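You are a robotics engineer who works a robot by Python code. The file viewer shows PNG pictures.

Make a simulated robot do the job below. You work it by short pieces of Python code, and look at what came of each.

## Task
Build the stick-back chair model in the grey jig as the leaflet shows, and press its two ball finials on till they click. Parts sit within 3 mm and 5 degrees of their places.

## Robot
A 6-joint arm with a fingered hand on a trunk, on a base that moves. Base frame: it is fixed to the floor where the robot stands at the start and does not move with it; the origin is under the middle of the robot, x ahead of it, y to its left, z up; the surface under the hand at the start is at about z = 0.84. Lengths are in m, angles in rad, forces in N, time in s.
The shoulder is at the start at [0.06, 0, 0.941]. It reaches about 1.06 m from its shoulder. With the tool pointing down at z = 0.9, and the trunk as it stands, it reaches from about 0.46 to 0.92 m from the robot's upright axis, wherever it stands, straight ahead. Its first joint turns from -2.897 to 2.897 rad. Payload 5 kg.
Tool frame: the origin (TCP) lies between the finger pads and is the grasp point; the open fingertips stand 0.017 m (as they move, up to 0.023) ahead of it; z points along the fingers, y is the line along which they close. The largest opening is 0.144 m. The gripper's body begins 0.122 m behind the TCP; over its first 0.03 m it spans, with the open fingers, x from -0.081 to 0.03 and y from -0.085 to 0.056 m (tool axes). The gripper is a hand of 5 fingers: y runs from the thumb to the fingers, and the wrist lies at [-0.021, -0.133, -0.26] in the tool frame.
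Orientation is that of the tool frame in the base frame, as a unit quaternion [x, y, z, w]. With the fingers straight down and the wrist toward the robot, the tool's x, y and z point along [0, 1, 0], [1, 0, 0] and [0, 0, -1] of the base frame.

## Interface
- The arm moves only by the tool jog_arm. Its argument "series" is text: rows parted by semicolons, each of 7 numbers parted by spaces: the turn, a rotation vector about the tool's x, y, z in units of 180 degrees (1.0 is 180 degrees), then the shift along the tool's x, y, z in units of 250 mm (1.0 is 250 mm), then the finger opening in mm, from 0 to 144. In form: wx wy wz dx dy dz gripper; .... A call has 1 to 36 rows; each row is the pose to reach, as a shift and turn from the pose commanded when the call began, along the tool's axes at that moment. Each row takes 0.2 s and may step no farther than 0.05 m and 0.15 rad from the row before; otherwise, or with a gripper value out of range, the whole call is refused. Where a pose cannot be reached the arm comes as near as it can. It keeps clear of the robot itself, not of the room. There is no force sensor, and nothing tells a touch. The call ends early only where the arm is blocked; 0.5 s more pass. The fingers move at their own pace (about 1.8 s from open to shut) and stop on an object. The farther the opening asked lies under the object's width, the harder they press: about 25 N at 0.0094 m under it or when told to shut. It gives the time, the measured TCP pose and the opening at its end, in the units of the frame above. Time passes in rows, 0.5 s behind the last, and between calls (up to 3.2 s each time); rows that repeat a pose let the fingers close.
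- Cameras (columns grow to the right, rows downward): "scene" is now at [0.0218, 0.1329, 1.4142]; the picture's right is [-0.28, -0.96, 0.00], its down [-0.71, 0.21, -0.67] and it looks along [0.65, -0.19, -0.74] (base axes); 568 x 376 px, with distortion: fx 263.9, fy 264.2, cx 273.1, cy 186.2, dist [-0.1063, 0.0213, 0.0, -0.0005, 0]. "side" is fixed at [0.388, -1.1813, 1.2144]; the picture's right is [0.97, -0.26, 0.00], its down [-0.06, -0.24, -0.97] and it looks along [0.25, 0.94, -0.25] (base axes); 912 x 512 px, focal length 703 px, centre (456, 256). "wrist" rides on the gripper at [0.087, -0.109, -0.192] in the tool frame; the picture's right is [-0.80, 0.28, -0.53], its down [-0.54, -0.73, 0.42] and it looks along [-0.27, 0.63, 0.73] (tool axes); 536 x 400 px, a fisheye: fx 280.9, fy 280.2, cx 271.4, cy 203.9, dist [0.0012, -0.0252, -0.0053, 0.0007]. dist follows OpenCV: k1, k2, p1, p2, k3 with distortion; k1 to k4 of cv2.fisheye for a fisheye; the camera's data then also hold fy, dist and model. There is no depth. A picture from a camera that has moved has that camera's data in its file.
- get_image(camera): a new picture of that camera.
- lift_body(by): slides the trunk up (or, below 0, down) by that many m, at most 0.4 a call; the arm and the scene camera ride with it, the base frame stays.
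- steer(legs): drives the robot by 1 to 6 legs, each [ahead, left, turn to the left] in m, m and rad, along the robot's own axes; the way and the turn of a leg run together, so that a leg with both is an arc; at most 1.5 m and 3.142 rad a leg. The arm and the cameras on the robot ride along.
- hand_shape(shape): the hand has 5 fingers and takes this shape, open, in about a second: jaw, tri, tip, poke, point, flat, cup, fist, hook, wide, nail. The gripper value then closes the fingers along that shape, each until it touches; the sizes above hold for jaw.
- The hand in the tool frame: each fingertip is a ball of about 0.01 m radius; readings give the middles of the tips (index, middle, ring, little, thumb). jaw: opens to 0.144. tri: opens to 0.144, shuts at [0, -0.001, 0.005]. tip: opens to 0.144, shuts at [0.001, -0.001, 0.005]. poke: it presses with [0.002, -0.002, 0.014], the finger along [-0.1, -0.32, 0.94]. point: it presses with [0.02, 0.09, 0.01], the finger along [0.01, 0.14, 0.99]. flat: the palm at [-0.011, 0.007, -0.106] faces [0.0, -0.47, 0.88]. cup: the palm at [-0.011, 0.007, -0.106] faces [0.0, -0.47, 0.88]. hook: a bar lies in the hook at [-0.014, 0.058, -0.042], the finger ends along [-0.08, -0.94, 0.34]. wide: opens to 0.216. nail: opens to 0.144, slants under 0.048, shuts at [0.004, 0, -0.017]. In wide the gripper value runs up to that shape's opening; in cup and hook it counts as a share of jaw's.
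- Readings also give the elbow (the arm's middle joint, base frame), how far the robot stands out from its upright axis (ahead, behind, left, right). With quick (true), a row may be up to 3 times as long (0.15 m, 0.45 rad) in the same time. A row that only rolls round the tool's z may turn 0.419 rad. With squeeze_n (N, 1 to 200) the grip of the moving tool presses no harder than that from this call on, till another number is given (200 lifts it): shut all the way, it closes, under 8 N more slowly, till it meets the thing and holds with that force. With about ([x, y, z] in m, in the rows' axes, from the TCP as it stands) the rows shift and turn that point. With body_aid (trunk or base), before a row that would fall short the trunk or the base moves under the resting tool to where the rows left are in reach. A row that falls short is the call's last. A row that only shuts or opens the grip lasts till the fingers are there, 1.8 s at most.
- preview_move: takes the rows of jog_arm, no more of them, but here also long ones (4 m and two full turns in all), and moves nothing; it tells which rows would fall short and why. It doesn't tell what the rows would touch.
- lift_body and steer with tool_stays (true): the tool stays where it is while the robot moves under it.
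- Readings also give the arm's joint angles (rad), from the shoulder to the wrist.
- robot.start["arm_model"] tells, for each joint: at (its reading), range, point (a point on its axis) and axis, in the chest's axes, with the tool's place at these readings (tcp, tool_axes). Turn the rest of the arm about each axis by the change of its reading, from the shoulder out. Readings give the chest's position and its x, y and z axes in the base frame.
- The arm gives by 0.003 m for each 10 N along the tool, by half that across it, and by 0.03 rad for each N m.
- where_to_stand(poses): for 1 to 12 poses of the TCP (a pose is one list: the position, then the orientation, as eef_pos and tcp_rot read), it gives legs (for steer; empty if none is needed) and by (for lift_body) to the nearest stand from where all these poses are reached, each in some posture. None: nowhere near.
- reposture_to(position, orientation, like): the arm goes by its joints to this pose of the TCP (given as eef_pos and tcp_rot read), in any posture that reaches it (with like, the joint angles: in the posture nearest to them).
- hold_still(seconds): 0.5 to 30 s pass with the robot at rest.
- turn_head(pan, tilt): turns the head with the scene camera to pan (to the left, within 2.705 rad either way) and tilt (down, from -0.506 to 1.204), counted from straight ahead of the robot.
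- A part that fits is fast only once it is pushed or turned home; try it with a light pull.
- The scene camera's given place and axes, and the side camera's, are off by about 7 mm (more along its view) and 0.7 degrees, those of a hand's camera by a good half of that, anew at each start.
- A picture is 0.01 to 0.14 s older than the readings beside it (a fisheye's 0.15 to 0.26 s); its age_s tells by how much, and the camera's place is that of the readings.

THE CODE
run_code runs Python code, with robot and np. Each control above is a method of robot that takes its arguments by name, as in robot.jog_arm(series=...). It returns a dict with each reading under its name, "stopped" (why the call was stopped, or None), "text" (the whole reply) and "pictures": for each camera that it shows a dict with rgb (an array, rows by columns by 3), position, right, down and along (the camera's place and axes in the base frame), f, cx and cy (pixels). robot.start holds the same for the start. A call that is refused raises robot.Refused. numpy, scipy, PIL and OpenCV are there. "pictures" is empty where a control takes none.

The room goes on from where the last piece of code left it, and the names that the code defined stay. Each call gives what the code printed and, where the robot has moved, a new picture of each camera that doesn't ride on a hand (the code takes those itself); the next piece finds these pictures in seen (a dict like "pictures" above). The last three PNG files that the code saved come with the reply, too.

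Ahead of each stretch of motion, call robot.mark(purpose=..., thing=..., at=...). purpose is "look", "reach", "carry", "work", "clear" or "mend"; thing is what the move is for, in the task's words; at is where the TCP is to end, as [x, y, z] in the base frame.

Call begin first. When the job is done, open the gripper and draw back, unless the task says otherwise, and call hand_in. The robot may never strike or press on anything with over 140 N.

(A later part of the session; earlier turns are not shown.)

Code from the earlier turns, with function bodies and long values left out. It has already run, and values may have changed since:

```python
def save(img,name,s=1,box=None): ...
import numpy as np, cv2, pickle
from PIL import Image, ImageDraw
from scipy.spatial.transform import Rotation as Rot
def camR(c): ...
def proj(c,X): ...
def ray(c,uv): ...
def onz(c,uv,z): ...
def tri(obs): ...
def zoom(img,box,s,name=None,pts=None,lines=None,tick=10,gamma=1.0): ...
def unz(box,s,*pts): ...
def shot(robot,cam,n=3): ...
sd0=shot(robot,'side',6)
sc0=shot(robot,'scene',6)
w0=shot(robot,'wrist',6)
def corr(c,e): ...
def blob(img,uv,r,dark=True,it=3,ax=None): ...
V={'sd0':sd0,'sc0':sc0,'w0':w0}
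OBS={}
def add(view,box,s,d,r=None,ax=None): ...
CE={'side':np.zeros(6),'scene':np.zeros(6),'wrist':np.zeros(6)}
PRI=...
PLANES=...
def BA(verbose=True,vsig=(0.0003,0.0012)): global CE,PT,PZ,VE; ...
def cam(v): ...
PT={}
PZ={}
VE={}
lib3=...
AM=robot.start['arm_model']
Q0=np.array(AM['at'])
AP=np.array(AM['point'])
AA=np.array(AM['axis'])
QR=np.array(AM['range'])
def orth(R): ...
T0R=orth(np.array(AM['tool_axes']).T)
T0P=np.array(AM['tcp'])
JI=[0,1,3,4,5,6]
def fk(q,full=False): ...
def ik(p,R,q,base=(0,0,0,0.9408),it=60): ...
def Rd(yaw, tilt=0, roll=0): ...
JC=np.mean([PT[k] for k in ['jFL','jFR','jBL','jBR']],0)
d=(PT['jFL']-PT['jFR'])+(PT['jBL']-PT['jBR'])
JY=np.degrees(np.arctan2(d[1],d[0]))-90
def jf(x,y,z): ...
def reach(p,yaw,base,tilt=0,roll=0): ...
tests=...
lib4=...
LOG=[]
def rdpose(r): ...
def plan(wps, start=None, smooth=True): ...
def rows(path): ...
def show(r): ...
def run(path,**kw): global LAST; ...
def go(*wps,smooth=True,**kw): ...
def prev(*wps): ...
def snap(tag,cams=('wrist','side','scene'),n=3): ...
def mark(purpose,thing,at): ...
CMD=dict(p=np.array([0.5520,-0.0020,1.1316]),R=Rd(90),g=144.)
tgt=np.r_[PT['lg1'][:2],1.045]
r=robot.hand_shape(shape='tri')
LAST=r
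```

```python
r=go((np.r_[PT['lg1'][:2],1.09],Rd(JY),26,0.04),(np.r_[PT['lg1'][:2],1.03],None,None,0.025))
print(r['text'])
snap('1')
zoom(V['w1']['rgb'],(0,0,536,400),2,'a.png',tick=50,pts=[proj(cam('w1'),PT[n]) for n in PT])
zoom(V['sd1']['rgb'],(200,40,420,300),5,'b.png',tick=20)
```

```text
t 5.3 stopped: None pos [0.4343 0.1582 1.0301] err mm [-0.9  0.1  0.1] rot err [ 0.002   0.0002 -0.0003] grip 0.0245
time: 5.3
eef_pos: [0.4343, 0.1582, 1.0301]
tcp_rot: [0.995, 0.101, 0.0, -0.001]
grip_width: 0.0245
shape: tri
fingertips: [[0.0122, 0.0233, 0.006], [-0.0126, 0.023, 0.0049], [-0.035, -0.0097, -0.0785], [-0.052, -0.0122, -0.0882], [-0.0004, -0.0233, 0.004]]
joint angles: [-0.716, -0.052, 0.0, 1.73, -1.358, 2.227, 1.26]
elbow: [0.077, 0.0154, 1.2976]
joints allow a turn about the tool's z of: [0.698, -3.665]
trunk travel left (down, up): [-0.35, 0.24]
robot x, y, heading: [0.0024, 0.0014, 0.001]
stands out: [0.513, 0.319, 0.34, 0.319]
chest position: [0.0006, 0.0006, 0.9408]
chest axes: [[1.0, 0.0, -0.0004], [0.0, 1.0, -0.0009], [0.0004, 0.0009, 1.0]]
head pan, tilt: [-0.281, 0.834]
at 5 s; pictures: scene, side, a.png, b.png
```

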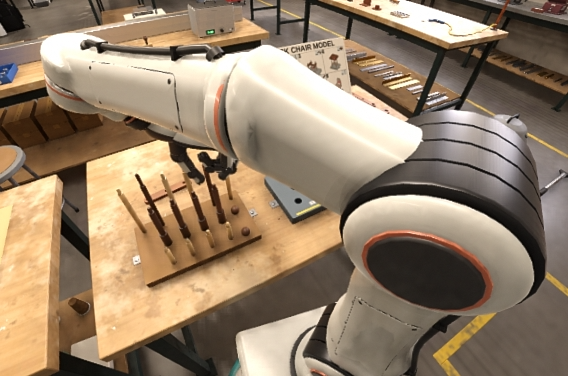

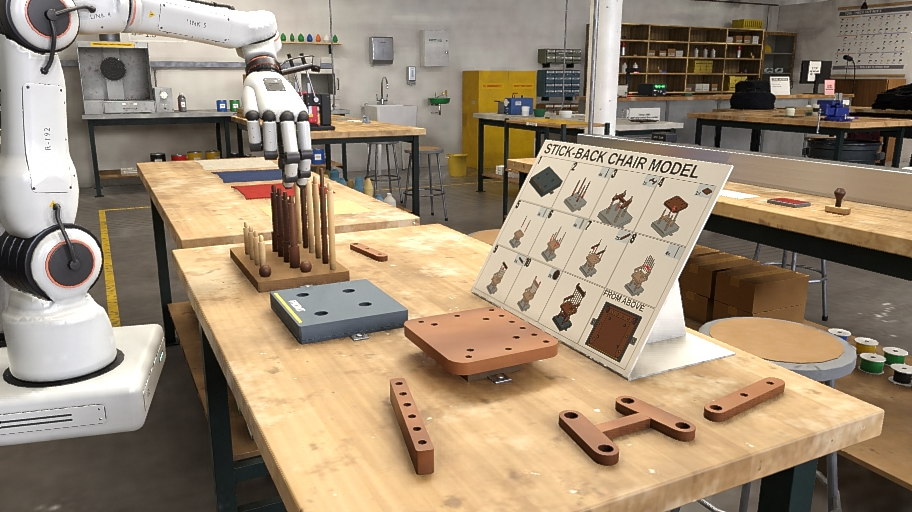

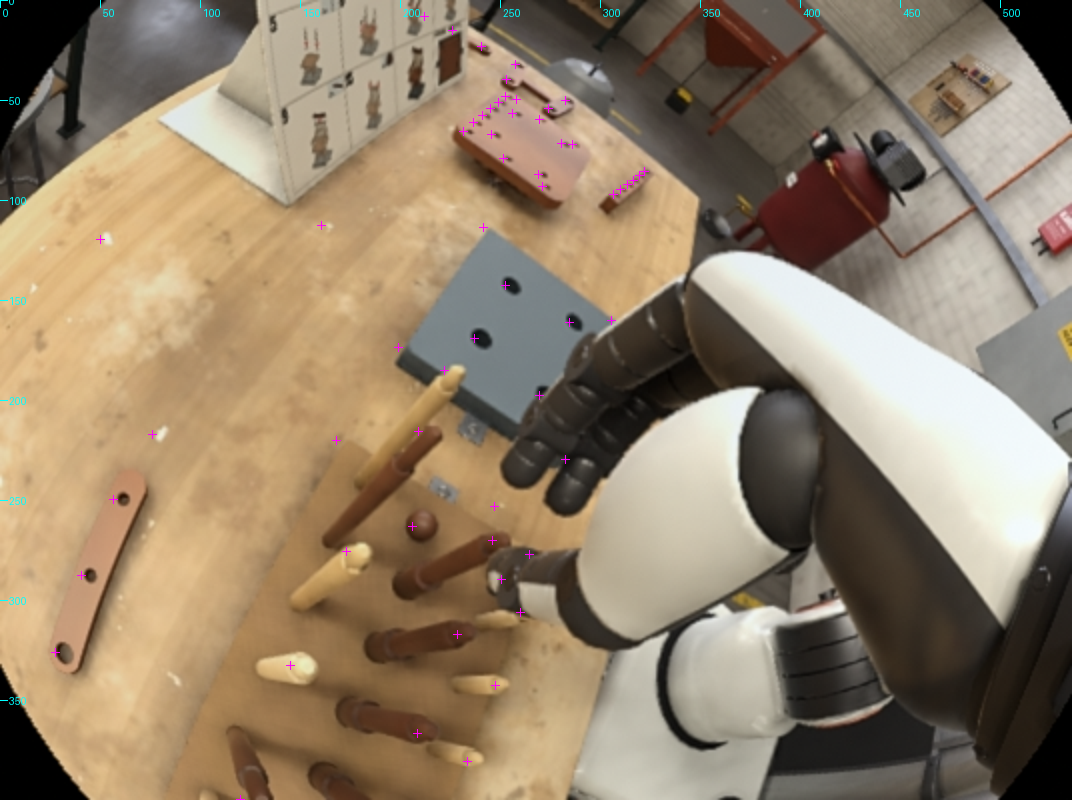

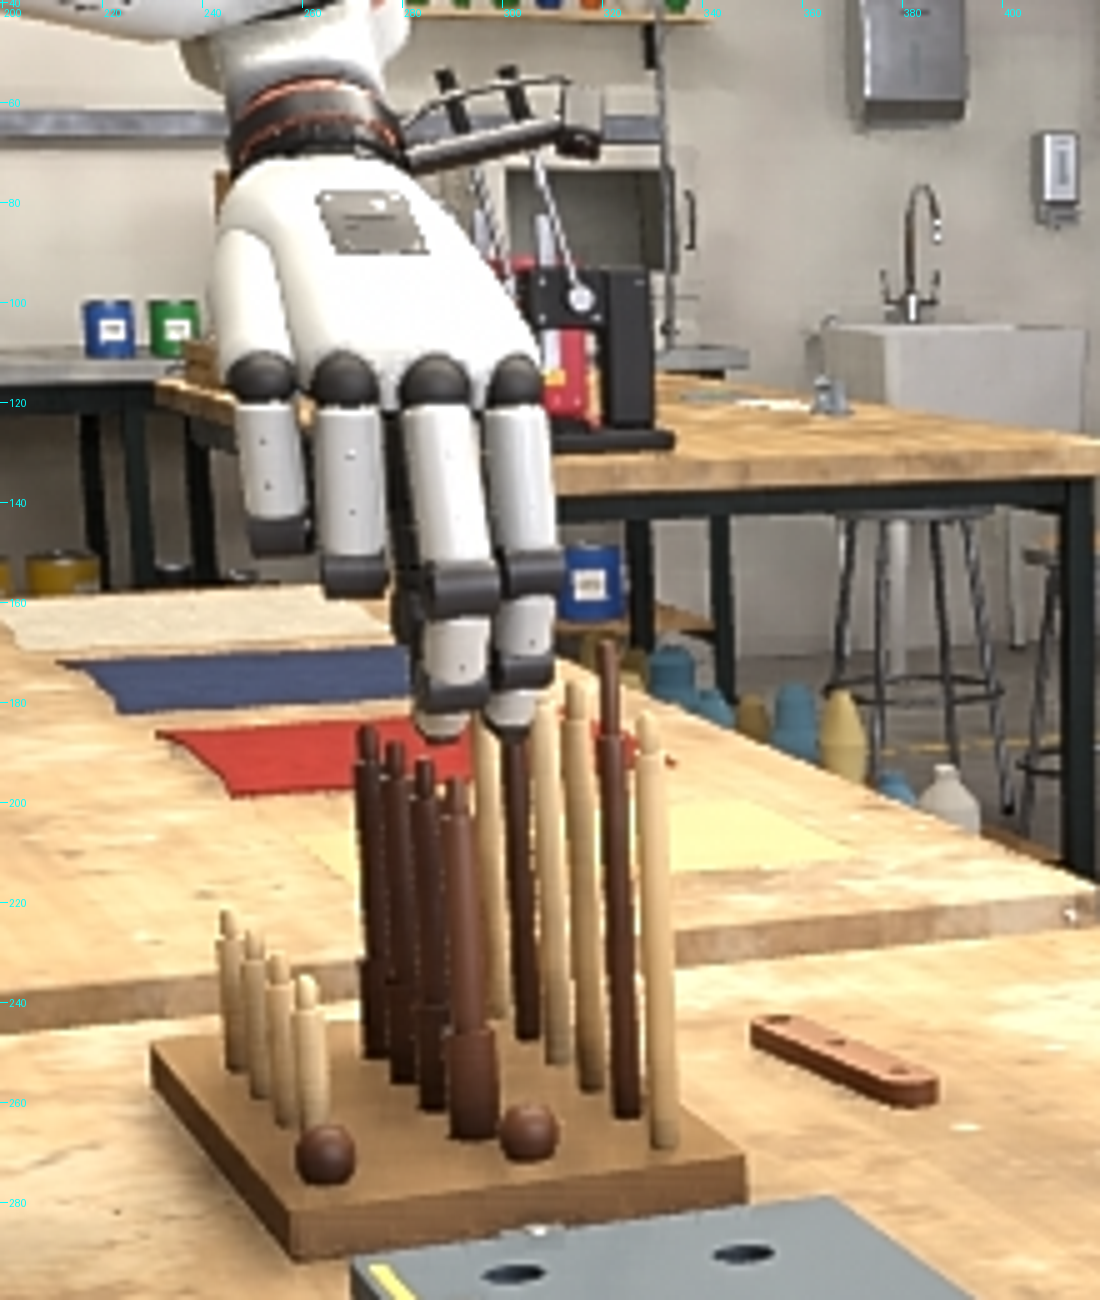

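```python
lib5=r'''
import scipy.sparse as sp, scipy.sparse.linalg as spl
from scipy import ndimage as ndi
FIX={}
def cam(v): return corr(V[v],CE[V[v]['cam']]+VE.get(v,0))
def BA(verbose=True,vsig=(0.0007,0.0015),iters=8,drop=True):
    global CE,VE,PZ,SD
    pl={n:k for k,l in PLANES.items() for n in l}
    cnt={}
    for (v,n) in OBS: cnt.setdefault(n,[]).append(v)
    for n in cnt:
        if n[0]=='T': pl[n]='table'
    names=[n for n in cnt if len(cnt[n])>1 or n in pl]
    for n in names:
        if n not in PT:
            PT[n]=tri([(cam(v),OBS[(v,n)][0]) for v in cnt[n]])[0] if len(cnt[n])>1 else onz(cam(cnt[n][0]),OBS[(cnt[n][0],n)][0],PZ.get(pl[n],.85))
    pls=sorted({pl[n] for n in names if n in pl}); views=sorted({v for (v,n) in OBS if V[v]['cam']!='side'}); cams=list(CE)
    nP=len(names); idx={n:i for i,n in enumerate(names)}
    oc=3*nP; oz=oc+18; ov=oz+len(pls); N=ov+6*len(views)
    x=np.concatenate([np.ravel([PT[n] for n in names]),np.ravel([CE[c] for c in cams]),[PZ.get(k,.85) for k in pls],np.ravel([VE.get(v,np.zeros(6)) for v in views])])
    byv={}
    for (v,n),(uv,s) in OBS.items():
        if n in idx: byv.setdefault(v,[]).append((idx[n],uv,s,n))
    byv={v:(np.array([a[0] for a in l]),np.array([a[1] for a in l]),np.array([a[2] for a in l]),[a[3] for a in l]) for v,l in byv.items()}
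    for it in range(iters):
        I=[];Jx=[];D=[];r=[];nr=0; X=x[:oc].reshape(-1,3)
        for v,(ii,uv,s,_) in byv.items():
            ci=oc+6*cams.index(V[v]['cam']); vi=ov+6*views.index(v) if v in views else None
            e=x[ci:ci+6]+(x[vi:vi+6] if vi else 0); c=corr(V[v],e); p=proj(c,X[ii]); rr=(p-uv)/s[:,None]
            w=(1/np.sqrt(1+(rr**2).sum(1)/6))[:,None]; ww=w/s[:,None]; ri=nr+np.arange(2*len(ii))
            for k in range(3):
                d=np.zeros(3); d[k]=1e-6; I.append(ri); Jx.append(np.repeat(3*ii+k,2)); D.append(((proj(c,X[ii]+d)-p)/1e-6*ww).ravel())
            for k in range(6):
                d=np.zeros(6); d[k]=1e-6; g=((proj(corr(V[v],e+d),X[ii])-p)/1e-6*ww).ravel()
                I.append(ri); Jx.append(np.full(len(ri),ci+k)); D.append(g)
                if vi: I.append(ri); Jx.append(np.full(len(ri),vi+k)); D.append(g)
            r.append((rr*w).ravel()); nr+=len(ri)
        pi=np.array([3*idx[n]+2 for n in names if n in pl]); pj=np.array([oz+pls.index(pl[n]) for n in names if n in pl]); ri=nr+np.arange(len(pi))
        I+=[ri,ri]; Jx+=[pi,pj]; D+=[np.full(len(pi),1e4),np.full(len(pi),-1e4)]; r.append((x[pi]-x[pj])*1e4); nr+=len(pi)
        pj=np.r_[oc+np.arange(18),ov+np.arange(6*len(views))]; sg=np.r_[np.ravel([PRI[c] for c in cams]),np.tile(np.repeat(vsig,3),len(views))]
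        I.append(nr+np.arange(len(pj))); Jx.append(pj); D.append(1/sg); r.append(x[pj]/sg); nr+=len(pj)
        J=sp.csr_matrix((np.concatenate(D),(np.concatenate(I),np.concatenate(Jx))),shape=(nr,N)); r=np.concatenate(r)
        H=(J.T@J+sp.eye(N)*1e-3).tocsc(); lu=spl.splu(H); x=x-lu.solve(J.T@r)
    PT.update(dict(zip(names,x[:oc].reshape(-1,3).copy()))); CE=dict(zip(cams,x[oc:oz].reshape(3,6).copy())); PZ.update(dict(zip(pls,x[oz:ov]))); VE.update(dict(zip(views,x[ov:].reshape(-1,6).copy())))
    def sdv(js):
        E=np.zeros((N,len(js))); E[js,np.arange(len(js))]=1; return np.sqrt(lu.solve(E)[js,np.arange(len(js))])
    if verbose:
        print('cost %.0f n %d'%(r@r,nr-N),'jig sd',sdv(3*idx['jFL']+np.arange(3)))
        for i,c in enumerate(cams): print(c,CE[c],'+-',sdv(oc+6*i+np.arange(6)))
        print({k:round(float(v),4) for k,v in PZ.items()})
    for v,(ii,uv,s,ns) in byv.items():
        e=proj(cam(v),np.array([PT[n] for n in ns]))-uv
        if verbose: print(v,len(ns),'rms %.2f'%np.sqrt((e**2).mean()),VE.get(v),[(n,np.round(a,1).tolist()) for n,a,ss in zip(ns,e,s) if np.abs(a).max()>2.5*ss and n[0]!='T'])
        if drop:
            for n,a,ss in zip(ns,e,s):
                if n[0]=='T' and np.abs(a).max()>3*ss: OBS.pop((v,n))
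def gray(v):
    if 'g' not in V[v]:
        a=np.asarray(V[v]['rgb'],np.float32); V[v]['g']=np.log(a.mean(2)+10)
    return V[v]['g']
def samp(img,uv):
    return cv2.remap(img,uv[...,0].astype(np.float32),uv[...,1].astype(np.float32),cv2.INTER_CUBIC,borderValue=0)
def ortho(v,x0,x1,y0,y1,z,res=0.001,img=None):
    xs=np.arange(x1,x0,-res); ys=np.arange(y1,y0,-res); Y,X=np.meshgrid(ys,xs)
    G=np.stack([X,Y,np.full_like(X,z)],-1); uv=proj(cam(v),G)
    return samp(np.asarray(V[v]['rgb'],np.float32) if img is None else img,uv),G,uv
def pxscale(c,X):
    p=proj(c,np.array([X,X+[1e-3,0,0],X+[0,1e-3,0]])); return np.linalg.svd(p[1:]-p[0],compute_uv=False)
def patch(v,X,h,c=None):
    a=np.arange(-h,h+1)*0.001; A,B=np.meshgrid(a,a,indexing='ij'); G=np.stack([X[0]+A,X[1]+B,np.full_like(A,X[2])],-1)
    uv=proj(c or cam(v),G); H,W=gray(v).shape
    if uv[...,0].min()<2 or uv[...,1].min()<2 or uv[...,0].max()>W-3 or uv[...,1].max()>H-3: return None
    return samp(gray(v),uv)
def bp(p,s=1.0): return cv2.GaussianBlur(p,(0,0),s)-cv2.GaussianBlur(p,(0,0),5)
REF={}
def tableok(v,X,h=0.018):
    c=cam(v); a=np.linspace(-h,h,9); A,B=np.meshgrid(a,a); uv=proj(c,np.stack([X[0]+A,X[1]+B,np.full_like(A,X[2])],-1))
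    p=samp(np.asarray(V[v]['rgb'],np.float32),uv).reshape(-1,3); m=p.mean(1)
    return m.min()>95 and np.median(p[:,0]-p[:,2])>40 and (p[:,0]-p[:,2]).min()>12
def newfeat(v,minsc=0.45,nmax=120):
    z=PZ['table']; o,G,uv=ortho(v,0.15,1.1,-0.72,0.6,z,img=gray(v)); b=bp(o,1.3)
    sc=cv2.cornerMinEigenVal(b,7); mx=(sc==ndi.maximum_filter(sc,21)); ii=np.argwhere(mx&(sc>0)); ii=ii[np.argsort(-sc[mx&(sc>0)])]
    k=0; c=cam(v); old=[PT[n] for n in REF]
    for i,j in ii:
        X=G[i,j]; t=Rot.from_euler('z',-11.6,degrees=True).apply(X)
        if not(0.29<t[0]<0.90 and -0.78<t[1]<0.37): continue
        if np.abs(b[i-3:i+4,j-3:j+4]).max()<0.025: continue
        if patch(v,X,20) is None or pxscale(c,X)[1]<minsc or not tableok(v,X): continue
        if old and np.min(np.linalg.norm(np.array(old)-X,axis=1))<0.012: continue
        n='T%d'%len(REF); REF[n]=(v,uv[i,j].copy()); PT[n]=X.copy(); OBS[(v,n)]=(uv[i,j].copy(),0.25); old.append(X); k+=1
        if k>=nmax: break
    return k
def match(v,S=6,thr=0.8,minsc=0.16,store=True):
    c=cam(v); out={}; h=11
    for n,(rv,ruv) in REF.items():
        if rv==v: continue
        X=onz(cam(rv),ruv,PZ['table'])
        if (X-c['position'])@c['along']<0.05: continue
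        sc=pxscale(c,X)
        if sc[1]<minsc: continue
        a=patch(rv,X,h+6); b=patch(v,X,h+6+S,c)
        if a is None or b is None: continue
        s=max(1.0,0.5/sc[1]); a=bp(a,s)[6:-6,6:-6]; b=bp(b,1.0)[6:-6,6:-6]
        m=cv2.matchTemplate(b,a,cv2.TM_CCOEFF_NORMED); i,j=np.unravel_index(m.argmax(),m.shape)
        if m[i,j]<thr or min(i,j)==0 or max(i,j)==2*S: continue
        g=np.array([m[i+1,j]-m[i-1,j],m[i,j+1]-m[i,j-1]])/2; hx=(m[i+1,j+1]+m[i-1,j-1]-m[i+1,j-1]-m[i-1,j+1])/4
        Hh=np.array([[m[i+1,j]+m[i-1,j]-2*m[i,j],hx],[hx,m[i,j+1]+m[i,j-1]-2*m[i,j]]])
        if np.linalg.eigvalsh(Hh)[1]>-0.012: continue
        d=np.array([i-S,j-S])-np.linalg.solve(Hh,g)
        out[n]=(proj(c,X+np.r_[d*0.001,0]),0.25 if m[i,j]>0.9 else 0.4)
    if store:
        for n in out: OBS[(v,n)]=out[n]
    return out
'''
open('lib5.py','w').write(lib5); exec(lib5)
for v in ['w0','w1']:
    c=V[v]; p,R=rdpose(c['last']); print(v,R.T@(c['position']-p),c['cmd']['R'].T@(c['position']-c['cmd']['p']),(c['cmd']['R'].T@camR(c)).T)
b=(0,0,536,400)
add('w1',b,2,dict(jBL=(481,339),jBR=(511,285)),r=8,ax=7)
add('w1',b,2,dict(a1F=(123,498),a1M=(90,575)),r=5)
add('w1',b,2,dict(a1B=(64,655)),r=6.5)
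add('w1',b,2,dict(ballB=(422,525),t1=(161,434),t2=(106,239),t3=(327,226),jcBR=(488,228)))
BA()
print(newfeat('w1'),newfeat('w0',0.4))
for k in range(2):
    for v in ['w0','w1','sc0','sd0']: print(v,len(match(v)))
    BA(verbose=k==1)
for n in ['jFL','jFR','jBL','jBR','lg1','lg2','sp1']: print(n,PT[n])
zoom(V['w1']['rgb'],(0,0,400,400),3,'a.png',tick=50,pts=[v[0] for k,v in OBS.items() if k[0]=='w1'])
zoom(V['w1']['rgb'],(120,170,320,400),5,'b.png',tick=20,pts=[proj(cam('w1'),PT[n]) for n in PT if n[0]!='T'])
```

```text
w0 [ 0.0886 -0.1105 -0.1906] [ 0.0881 -0.1093 -0.1908] [[-0.7957  0.2847 -0.5346]
 [-0.5432 -0.7259  0.4219]
 [-0.2679  0.6262  0.7322]]
w1 [ 0.0862 -0.1108 -0.1906] [ 0.0853 -0.1107 -0.1909] [[-0.7956  0.2837 -0.5353]
 [-0.543  -0.7258  0.4223]
 [-0.2688  0.6267  0.7315]]
shift w1 a1B [-0.5374 -1.2172]
cost 45 n 161 jig sd [0.0013 0.0014 0.0031]
side [-0.0019  0.0013  0.0084  0.0014  0.0038 -0.0015] +- [0.0036 0.0032 0.0062 0.0014 0.0026 0.0018]
scene [-0.0027  0.0002 -0.0148  0.0049 -0.0026  0.0006] +- [0.0025 0.0027 0.0035 0.0028 0.0032 0.0029]
wrist [ 0.0007  0.0032 -0.0005  0.0036  0.     -0.0035] +- [0.0018 0.0016 0.0023 0.0024 0.0021 0.0025]
{'jig': 0.8673, 'seat': 0.8852, 'crest': 0.8655, 'H': 0.851, 'arm': 0.8518, 'table': 0.8395, 'rack': 0.8587}
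sd0 59 rms 0.16 None []
sc0 47 rms 0.18 [-0.0001  0.     -0.0001  0.0002 -0.0001  0.    ] []
w0 39 rms 0.19 [ 0.0002  0.0002  0.      0.0004  0.     -0.0006] [('sBR', [0.6, 1.2])]
w1 10 rms 0.12 [-0.0002  0.     -0.0001 -0.     -0.      0.0003] []
72 36
w0 51
w1 16
sc0 45
sd0 7
w0 52
w1 16
sc0 45
sd0 6
cost 90 n 401 jig sd [0.0012 0.0013 0.003 ]
side [-0.0023  0.0016  0.0077  0.0017  0.004  -0.0029] +- [0.0035 0.0031 0.006  0.0012 0.0025 0.0015]
scene [-0.0026  0.0012 -0.0149  0.0056 -0.0021 -0.0003] +- [0.002  0.0024 0.0034 0.002  0.0025 0.0025]
wrist [ 0.0009  0.003  -0.0009  0.003  -0.0001 -0.0047] +- [0.0016 0.0014 0.0022 0.0019 0.0017 0.0022]
{'jig': 0.867, 'seat': 0.8852, 'crest': 0.8655, 'H': 0.8512, 'arm': 0.851, 'table': 0.8396, 'rack': 0.8582}
sd0 66 rms 0.16 None []
sc0 92 rms 0.16 [-0.0001  0.     -0.0001  0.0002 -0.0001 -0.    ] []
w0 127 rms 0.13 [ 0.0001  0.0002  0.0002  0.0003 -0.0001 -0.0001] [('sBR', [0.6, 1.2])]
w1 98 rms 0.18 [-0.0001 -0.     -0.0002  0.      0.0001 -0.0004] []
jFL [ 0.4339 -0.0518  0.867 ]
jFR [ 0.4551 -0.1534  0.867 ]
jBL [ 0.5089 -0.0482  0.867 ]
jBR [ 0.5251 -0.1263  0.867 ]
lg1 [0.4308 0.1576 0.9963]
lg2 [0.4205 0.205  0.9972]
sp1 [0.4998 0.1235 1.0224]
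at 5 s; pictures: a.png, b.png
```

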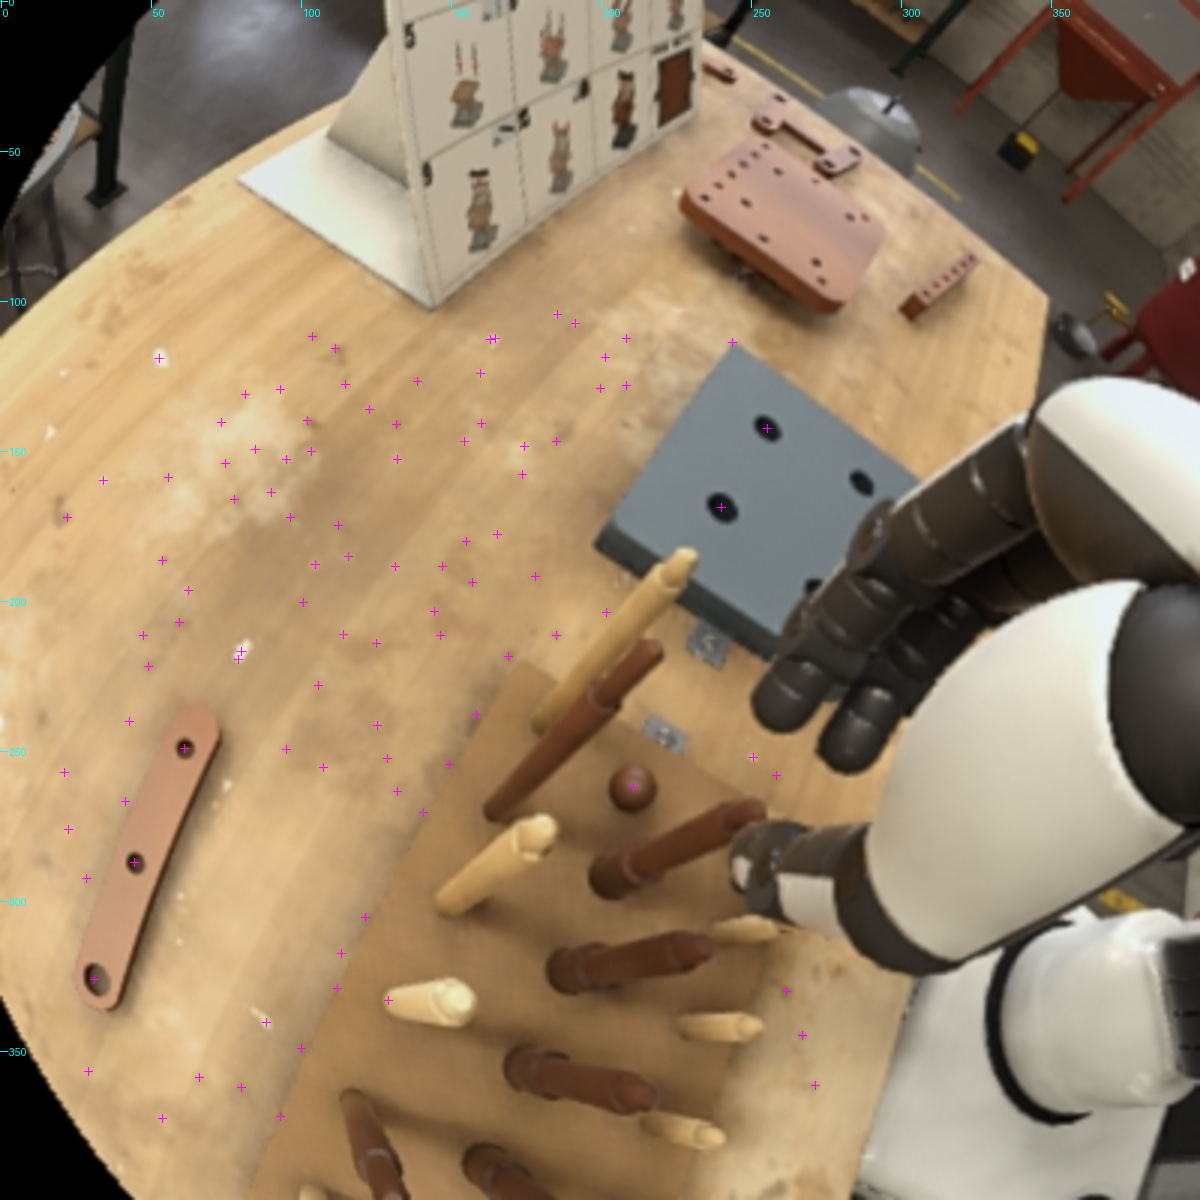

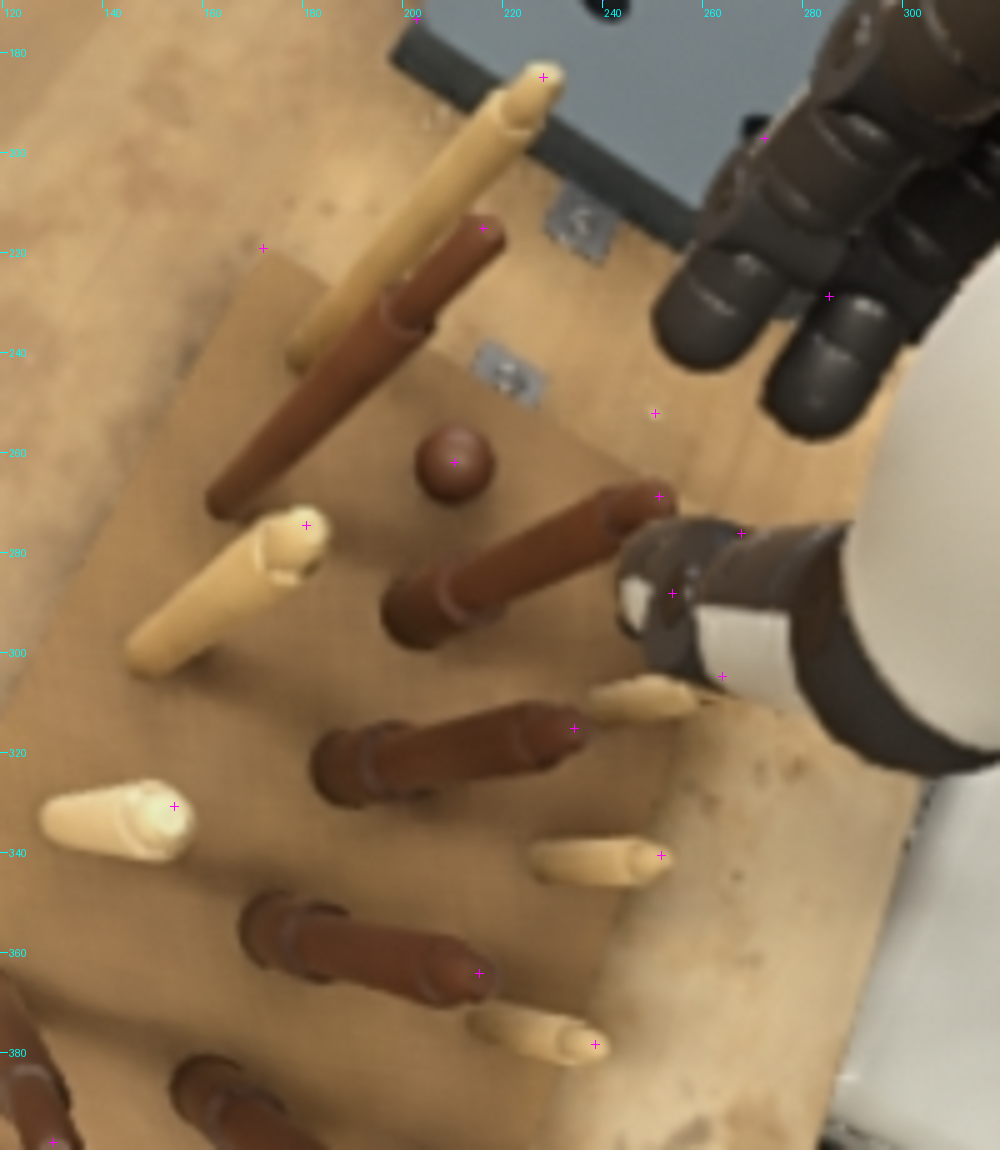

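```python
lib6=r'''
def basis(d):
    d=d/np.linalg.norm(d); a=np.cross([0,1,0],d); a/=np.linalg.norm(a); return a,np.cross(d,a),d
def circ(C,r,d=(0,0,1),n=40):
    a,b,_=basis(np.array(d,float)); t=np.linspace(0,2*np.pi,n+1)[:,None]; return np.asarray(C)+r*(np.cos(t)*a+np.sin(t)*b)
def sphere_out(c,C,r):
    return proj(c,circ(C,r,np.asarray(C)-c['position']))
def edge_search(img,uv,nrm,S=3.0,pol=0):
    # strongest colour edge along the normal; pol=+1: brighter outside, -1: darker outside
    t=np.arange(-S-1,S+1.01,0.25); tg=np.stack([-nrm[:,1],nrm[:,0]],1); pr=0
    for o in(-0.7,0,0.7): pr=pr+samp(img,uv[:,None,:]+t[None,:,None]*nrm[:,None,:]+o*tg[:,None,:])/3
    d=pr[:,4:]-pr[:,:-4]; tt=t[2:-2]; g=np.linalg.norm(d,axis=2)
    if pol: g=g*(d.sum(2)*pol>0)
    gw=g*np.exp(-0.5*(tt/(S*1.0))**2); ispk=np.zeros_like(g,bool); ispk[:,1:-1]=(g[:,1:-1]>=g[:,2:])&(g[:,1:-1]>g[:,:-2])
    i=(gw*ispk).argmax(1); k=np.arange(len(i)); ok=ispk[k,i]; i=np.clip(i,1,g.shape[1]-2)
    a,b,c=g[k,i-1],g[k,i],g[k,i+1]; off=tt[i]+0.25*0.5*(a-c)/np.minimum(a-2*b+c,-1e-6)
    H,W=img.shape[:2]; ok&=(uv[:,0]>4)&(uv[:,0]<W-5)&(uv[:,1]>4)&(uv[:,1]<H-5)
    return off,b*ok
def efit(model,x0,views,sig,S=(3,2,1.5,1.5),gmin=10,verbose=True,camf=None):
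    # model(x,v,c) -> X (n,3), X2 (n,3: a bit outward), pol
    x=np.array(x0,float); x0=x.copy(); sig=np.array(sig,float); cs={v:(camf or cam)(v) for v in views}
    for s in S:
        T={}
        for v in views:
            X,X2,pol=model(x,v,cs[v]); uv=proj(cs[v],X); n=proj(cs[v],X2)-uv
            if X2.shape==X.shape and getattr(model,'tang',False): n=np.stack([-n[:,1],n[:,0]],1)
            n/=np.linalg.norm(n,axis=1)[:,None]+1e-12
            off,g=edge_search(np.asarray(V[v]['rgb'],np.float32),uv,n,s,pol); ok=g>gmin
            T[v]=(uv+off[:,None]*n,n,ok,np.clip(g/30,0,1))
        def res(x):
            return np.concatenate([(((proj(cs[v],model(x,v,cs[v])[0])-T[v][0])*T[v][1]).sum(1)*T[v][3])[T[v][2]]/0.3 for v in views])
        for it in range(5):
            r=res(x); J=np.stack([(res(x+1e-6*e)-r)/1e-6 for e in np.eye(len(x))],1); w=1/(1+r*r/(s*s))
            H=J.T@(J*w[:,None])+np.diag(1/sig**2); x=x-np.linalg.solve(H,J.T@(w*r)+(x-x0)/sig**2)
    r=res(x); globals()['EF']=T
    if verbose: print('fit',np.round(x,4),'sd',np.round(np.sqrt(np.diag(np.linalg.inv(H)))*1000,2),'n',[int(T[v][2].sum()) for v in views],'med px %.2f'%(np.median(np.abs(r))*0.3))
    return x
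def sil(c,P,d,hs,rs):
    A=P+np.asarray(hs)[:,None]*d; w=A-c['position']; n=np.cross(d,w); n/=np.linalg.norm(n,axis=1)[:,None]; rs=np.asarray(rs)[:,None]
    return np.r_[A+rs*n,A-rs*n],np.r_[A+(rs+1e-3)*n,A-(rs+1e-3)*n]
def stick_lines(c,P,d,prof):
    L=[]; d=np.asarray(d,float)/np.linalg.norm(d)
    for h0,h1,r in prof:
        X,_=sil(c,P,d,np.linspace(h0,h1,8),np.full(8,r)); L+=[proj(c,X[:8]),proj(c,X[8:]),proj(c,circ(P+h0*d,r,d)),proj(c,circ(P+h1*d,r,d))]
    return L
def toolpose(v):
    c=cam(v); R=camR(c)@RCAM.T; c0=corr(V[v],VE.get(v,np.zeros(6))); R=camR(c0)@RCAM.T; return c0['position']-R@PCAM,R
def box_around(uv,m,shape):
    uv=np.asarray(uv).reshape(-1,2); return (int(max(uv[:,0].min()-m,0)),int(max(uv[:,1].min()-m,0)),int(min(uv[:,0].max()+m,shape[1])),int(min(uv[:,1].max()+m,shape[0])))
def panel(ims,name):
    W=sum(i.width for i in ims)+5*len(ims); H=max(i.height for i in ims); o=Image.new('RGB',(W,H)); x=0
    for i in ims: o.paste(i,(x,0)); x+=i.width+5
    o.save(name)
'''
open('lib6.py','w').write(lib6); exec(lib6)
RCAM=orth(np.array([[-0.7957,0.2842,-0.535],[-0.5431,-0.7258,0.4221],[-0.2684,0.6265,0.7318]]).T); PCAM=np.array([0.087,-0.1095,-0.1915])
p,R=toolpose('w1'); print(p,rdpose(V['w1']['last'])[0])
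tips=np.array(V['w1']['last']['fingertips'])
L=[sphere_out(cam('w1'),p+R@t,0.009) for t in tips[[0,1,4]]]
def legmodel(x,v,c):
    P=np.array([x[0],x[1],0.858]); d=np.array([x[2],x[3],1]); d/=np.linalg.norm(d)
    hs=np.r_[np.linspace(.003,.034,12),np.linspace(.045,.118,24)]; rs=np.r_[np.full(12,x[4]),np.full(24,x[5])]
    return (*sil(c,P,d,hs,rs),1)
LG={}
for n,vs in [('lg1',['w0','w1','sd0','sc0']),('lg2',['w1','sc0']),('lg3',['w1','sc0'])]:
    x=efit(legmodel,[PT[n][0],PT[n][1],0,0,.0095,.007],vs,[.003,.003,.01,.01,.002,.002]); LG[n]=x
    L+=stick_lines(cam('w1'),np.r_[x[:2],.858],np.r_[x[2:4],1],[(0,.039,x[4]),(.039,.125,x[5]),(.125,.138,.004)])
zoom(V['w1']['rgb'],(160,210,310,380),7,'a.png',tick=20,lines=L,gamma=0.7)
x=LG['lg1']
L=stick_lines(cam('sd1'),np.r_[x[:2],.858],np.r_[x[2:4],1],[(0,.039,x[4]),(.039,.125,x[5]),(.125,.138,.004)])+[sphere_out(cam('sd1'),p+R@t,0.009) for t in tips[[0,1,4]]]
panel([zoom(V['sd1']['rgb'],(265,160,325,280),9,lines=L),zoom(V['sd1']['rgb'],(265,160,325,280),9)],'b.png')
```

```text
[0.4333 0.159  1.0296] [0.4343 0.1582 1.0301]
fit [ 0.4308  0.1583 -0.001   0.0001  0.0097  0.0068] sd [0.11 0.16 1.29 2.17 0.08 0.04] n [71, 65, 53, 56] med px 0.17
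fit [0.4205 0.205  0.0017 0.0007 0.0098 0.0067] sd [0.23 0.2  2.92 2.66 0.08 0.05] n [61, 72] med px 0.10
fit [ 0.407   0.2509 -0.0039 -0.0062  0.01    0.0071] sd [0.72 0.32 7.76 3.44 0.08 0.05] n [70, 72] med px 0.12
at 5 s; pictures: a.png, b.png
```

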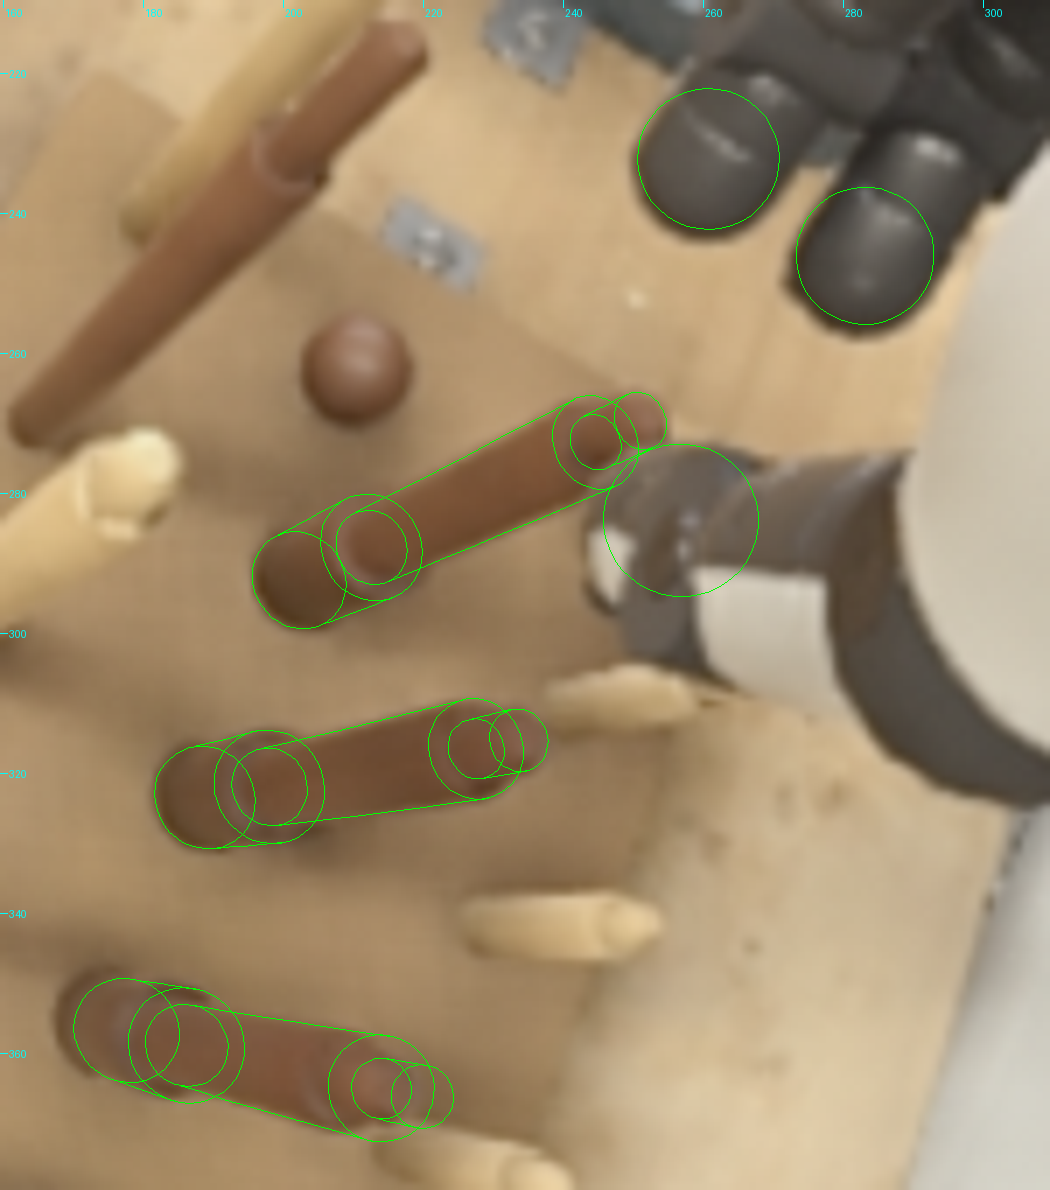

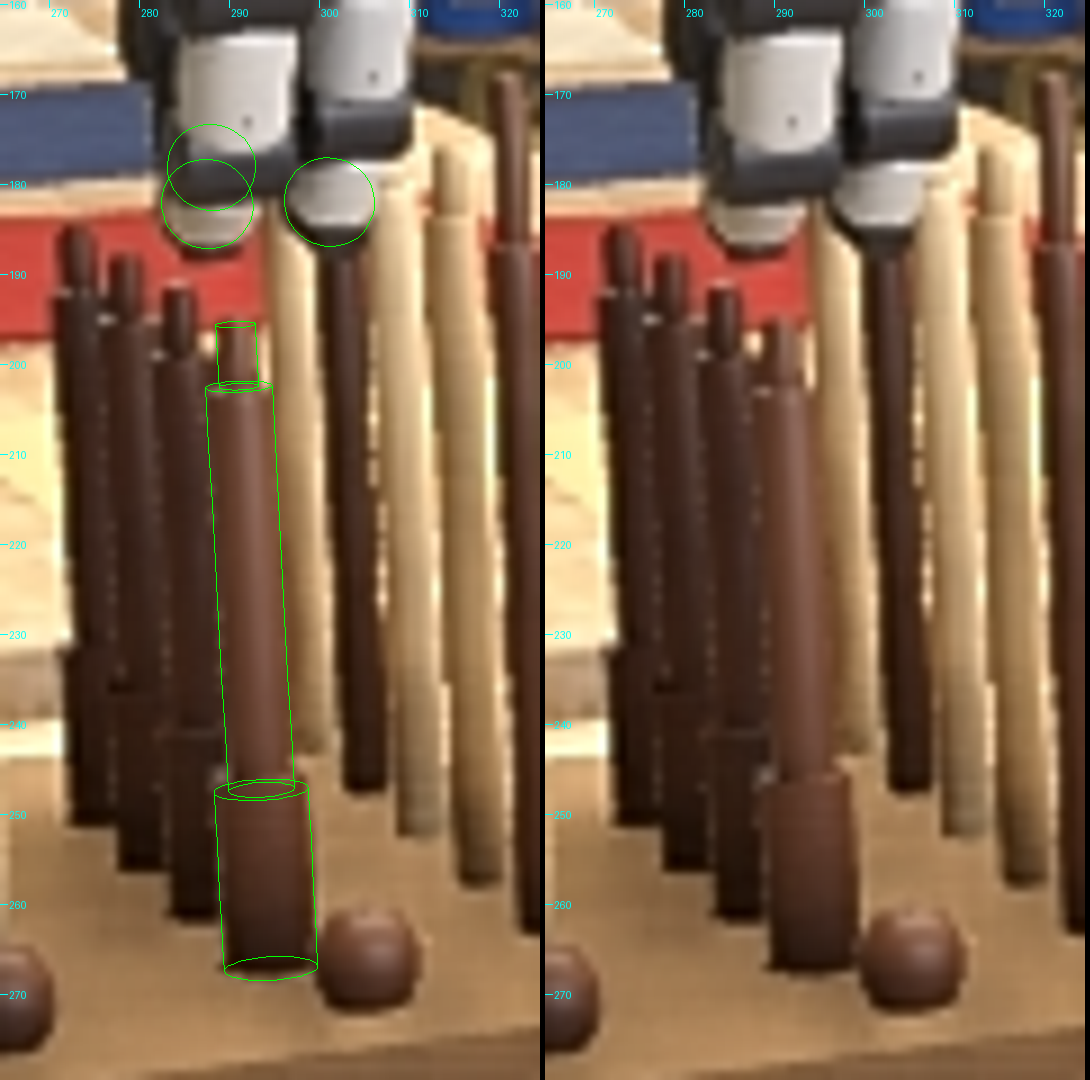

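```python
p,R=toolpose('w1')
def tgrid(v,x=0):
    L=[]
    for y in np.arange(-0.06,0.061,0.02): L.append(proj(cam(v),np.array([p+R@[x,y,z] for z in np.linspace(-.1,.02,7)])))
    for z in np.arange(-0.1,0.021,0.02): L.append(proj(cam(v),np.array([p+R@[x,y,z] for y in np.linspace(-.06,.06,7)])))
    return L
bx=(155,115,255,205)
panel([zoom(V['sc1']['rgb'],bx,8,gamma=0.6,lines=tgrid('sc1')+[sphere_out(cam('sc1'),p+R@t,0.0095) for t in tips]),zoom(V['sc1']['rgb'],bx,8,gamma=0.6)],'a.png')
zoom(V['w1']['rgb'],(220,130,440,360),5,'b.png',tick=20,lines=tgrid('w1'),gamma=0.7)
```

```text
at 5 s; pictures: a.png, b.png
```

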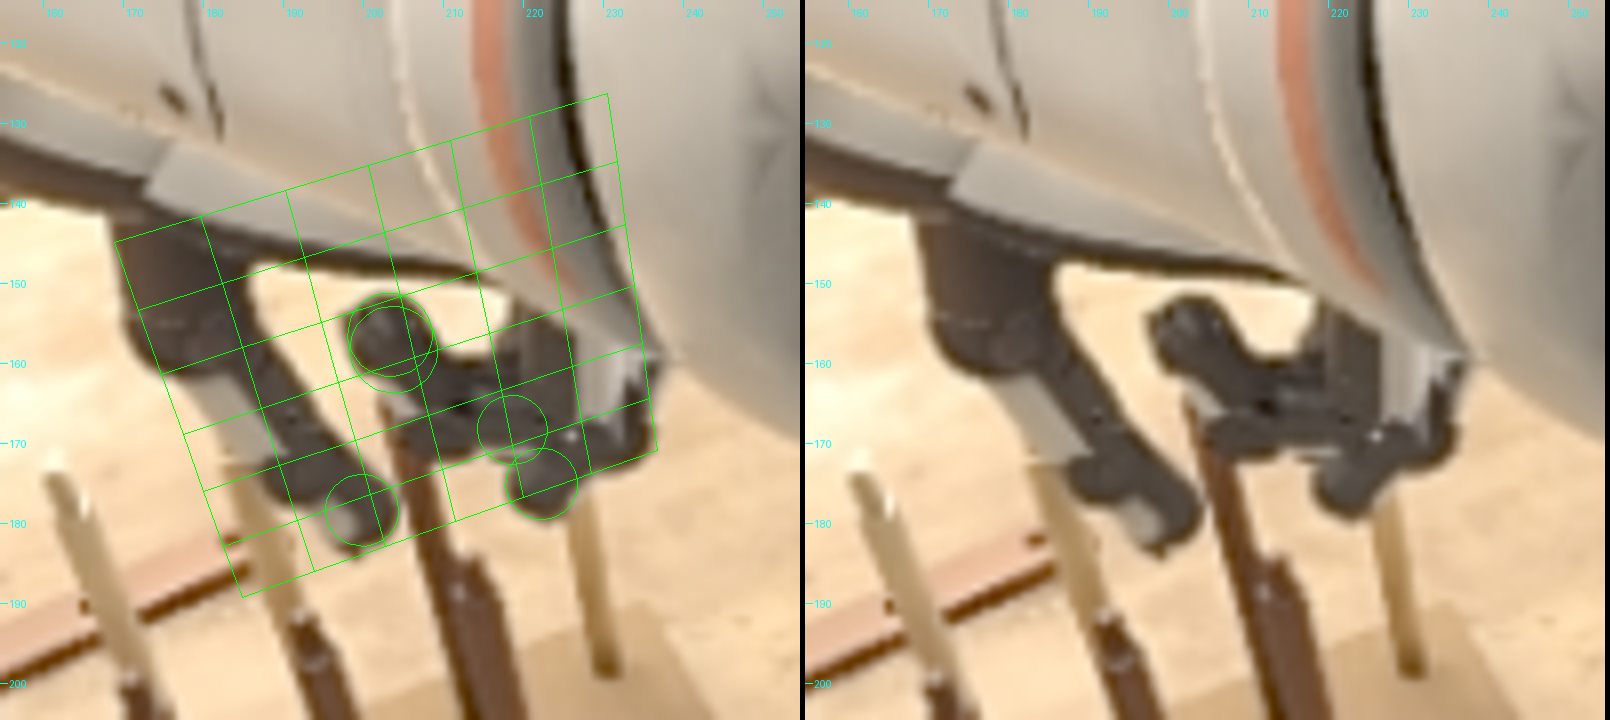

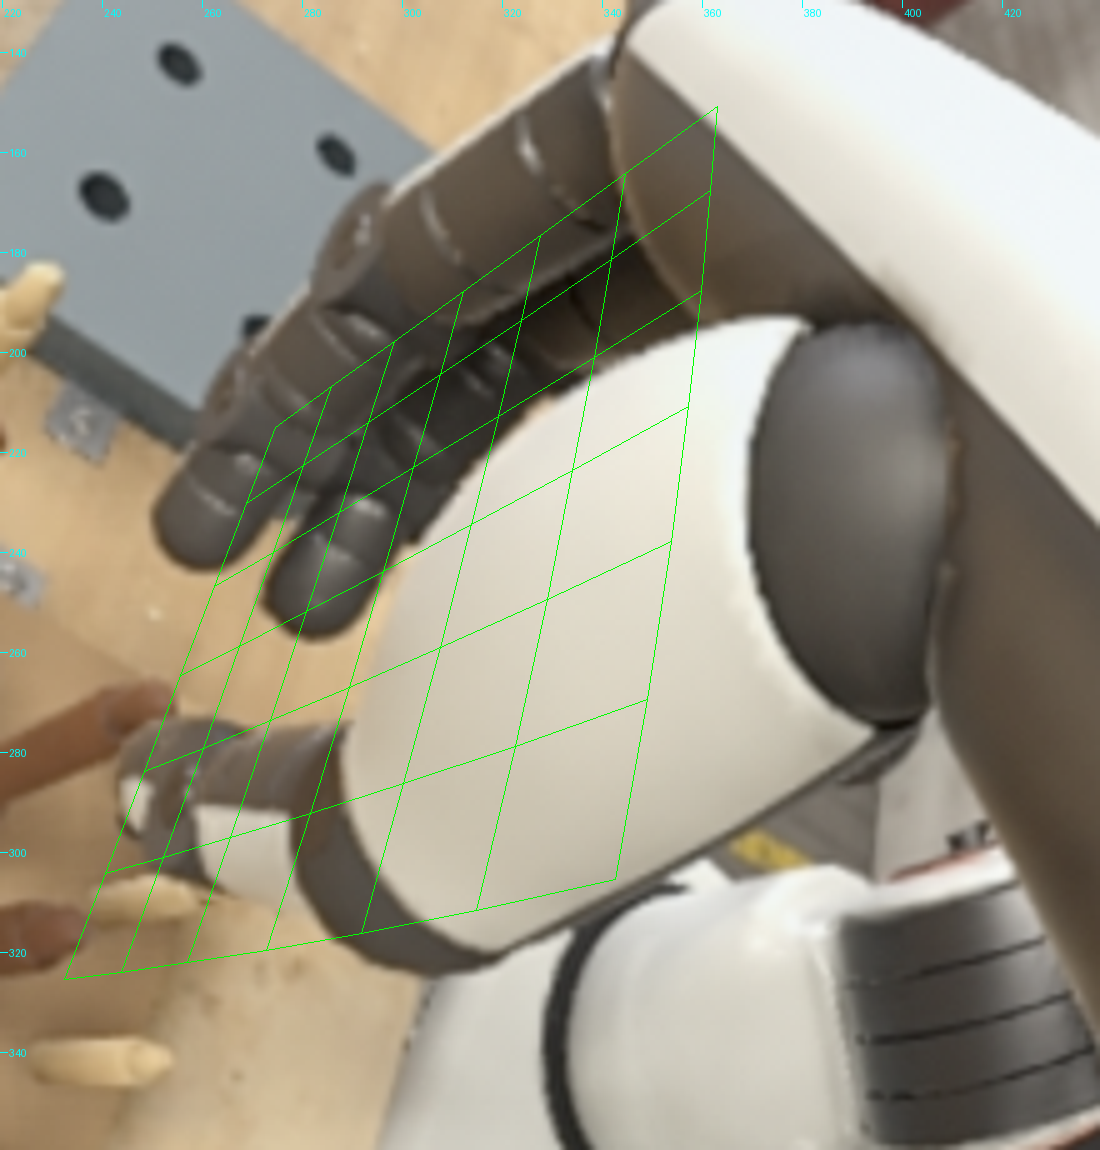

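```python
Rs=Rd(JY); ex,ey=Rs[:,0],Rs[:,1]
OFF=np.array([0.0017,-0.0008,0.0004])   # command minus actual
g0=np.r_[LG['lg1'][:2],0.977]+OFF
mark('reach','first leg',g0)
go((g0+ey*0.001+[0,0,0.035],Rs,20,0.018),(g0+ey*0.001,None,None,0.012))
snap('2',('wrist','side'))
p,R=toolpose('w2'); 
print(len(match('w2'))); BA(False); p,R=toolpose('w2'); print(p,p-CMD['p'],'leg in tool',R.T@(np.r_[LG['lg1'][:2],0.972]-p)); print(np.array(LAST['fingertips']))
zoom(V['w2']['rgb'],(160,190,340,370),6,'a.png',tick=20,gamma=0.7)
```

```text
t 6.8 stopped: None pos [0.4313 0.1553 0.9777] err mm [-1.4 -1.2  0.3] rot err [ 0.0018  0.0022 -0.0003] grip 0.0211
77
[0.431  0.1551 0.9782] [-0.0017 -0.0014  0.0008] leg in tool [ 0.0004 -0.0032  0.0062]
[[ 0.012   0.0204  0.0057]
 [-0.0131  0.0199  0.0045]
 [-0.035  -0.0097 -0.0785]
 [-0.052  -0.0122 -0.0882]
 [ 0.0006 -0.0208  0.0029]]
at 7 s; pictures: scene, side, a.png
```

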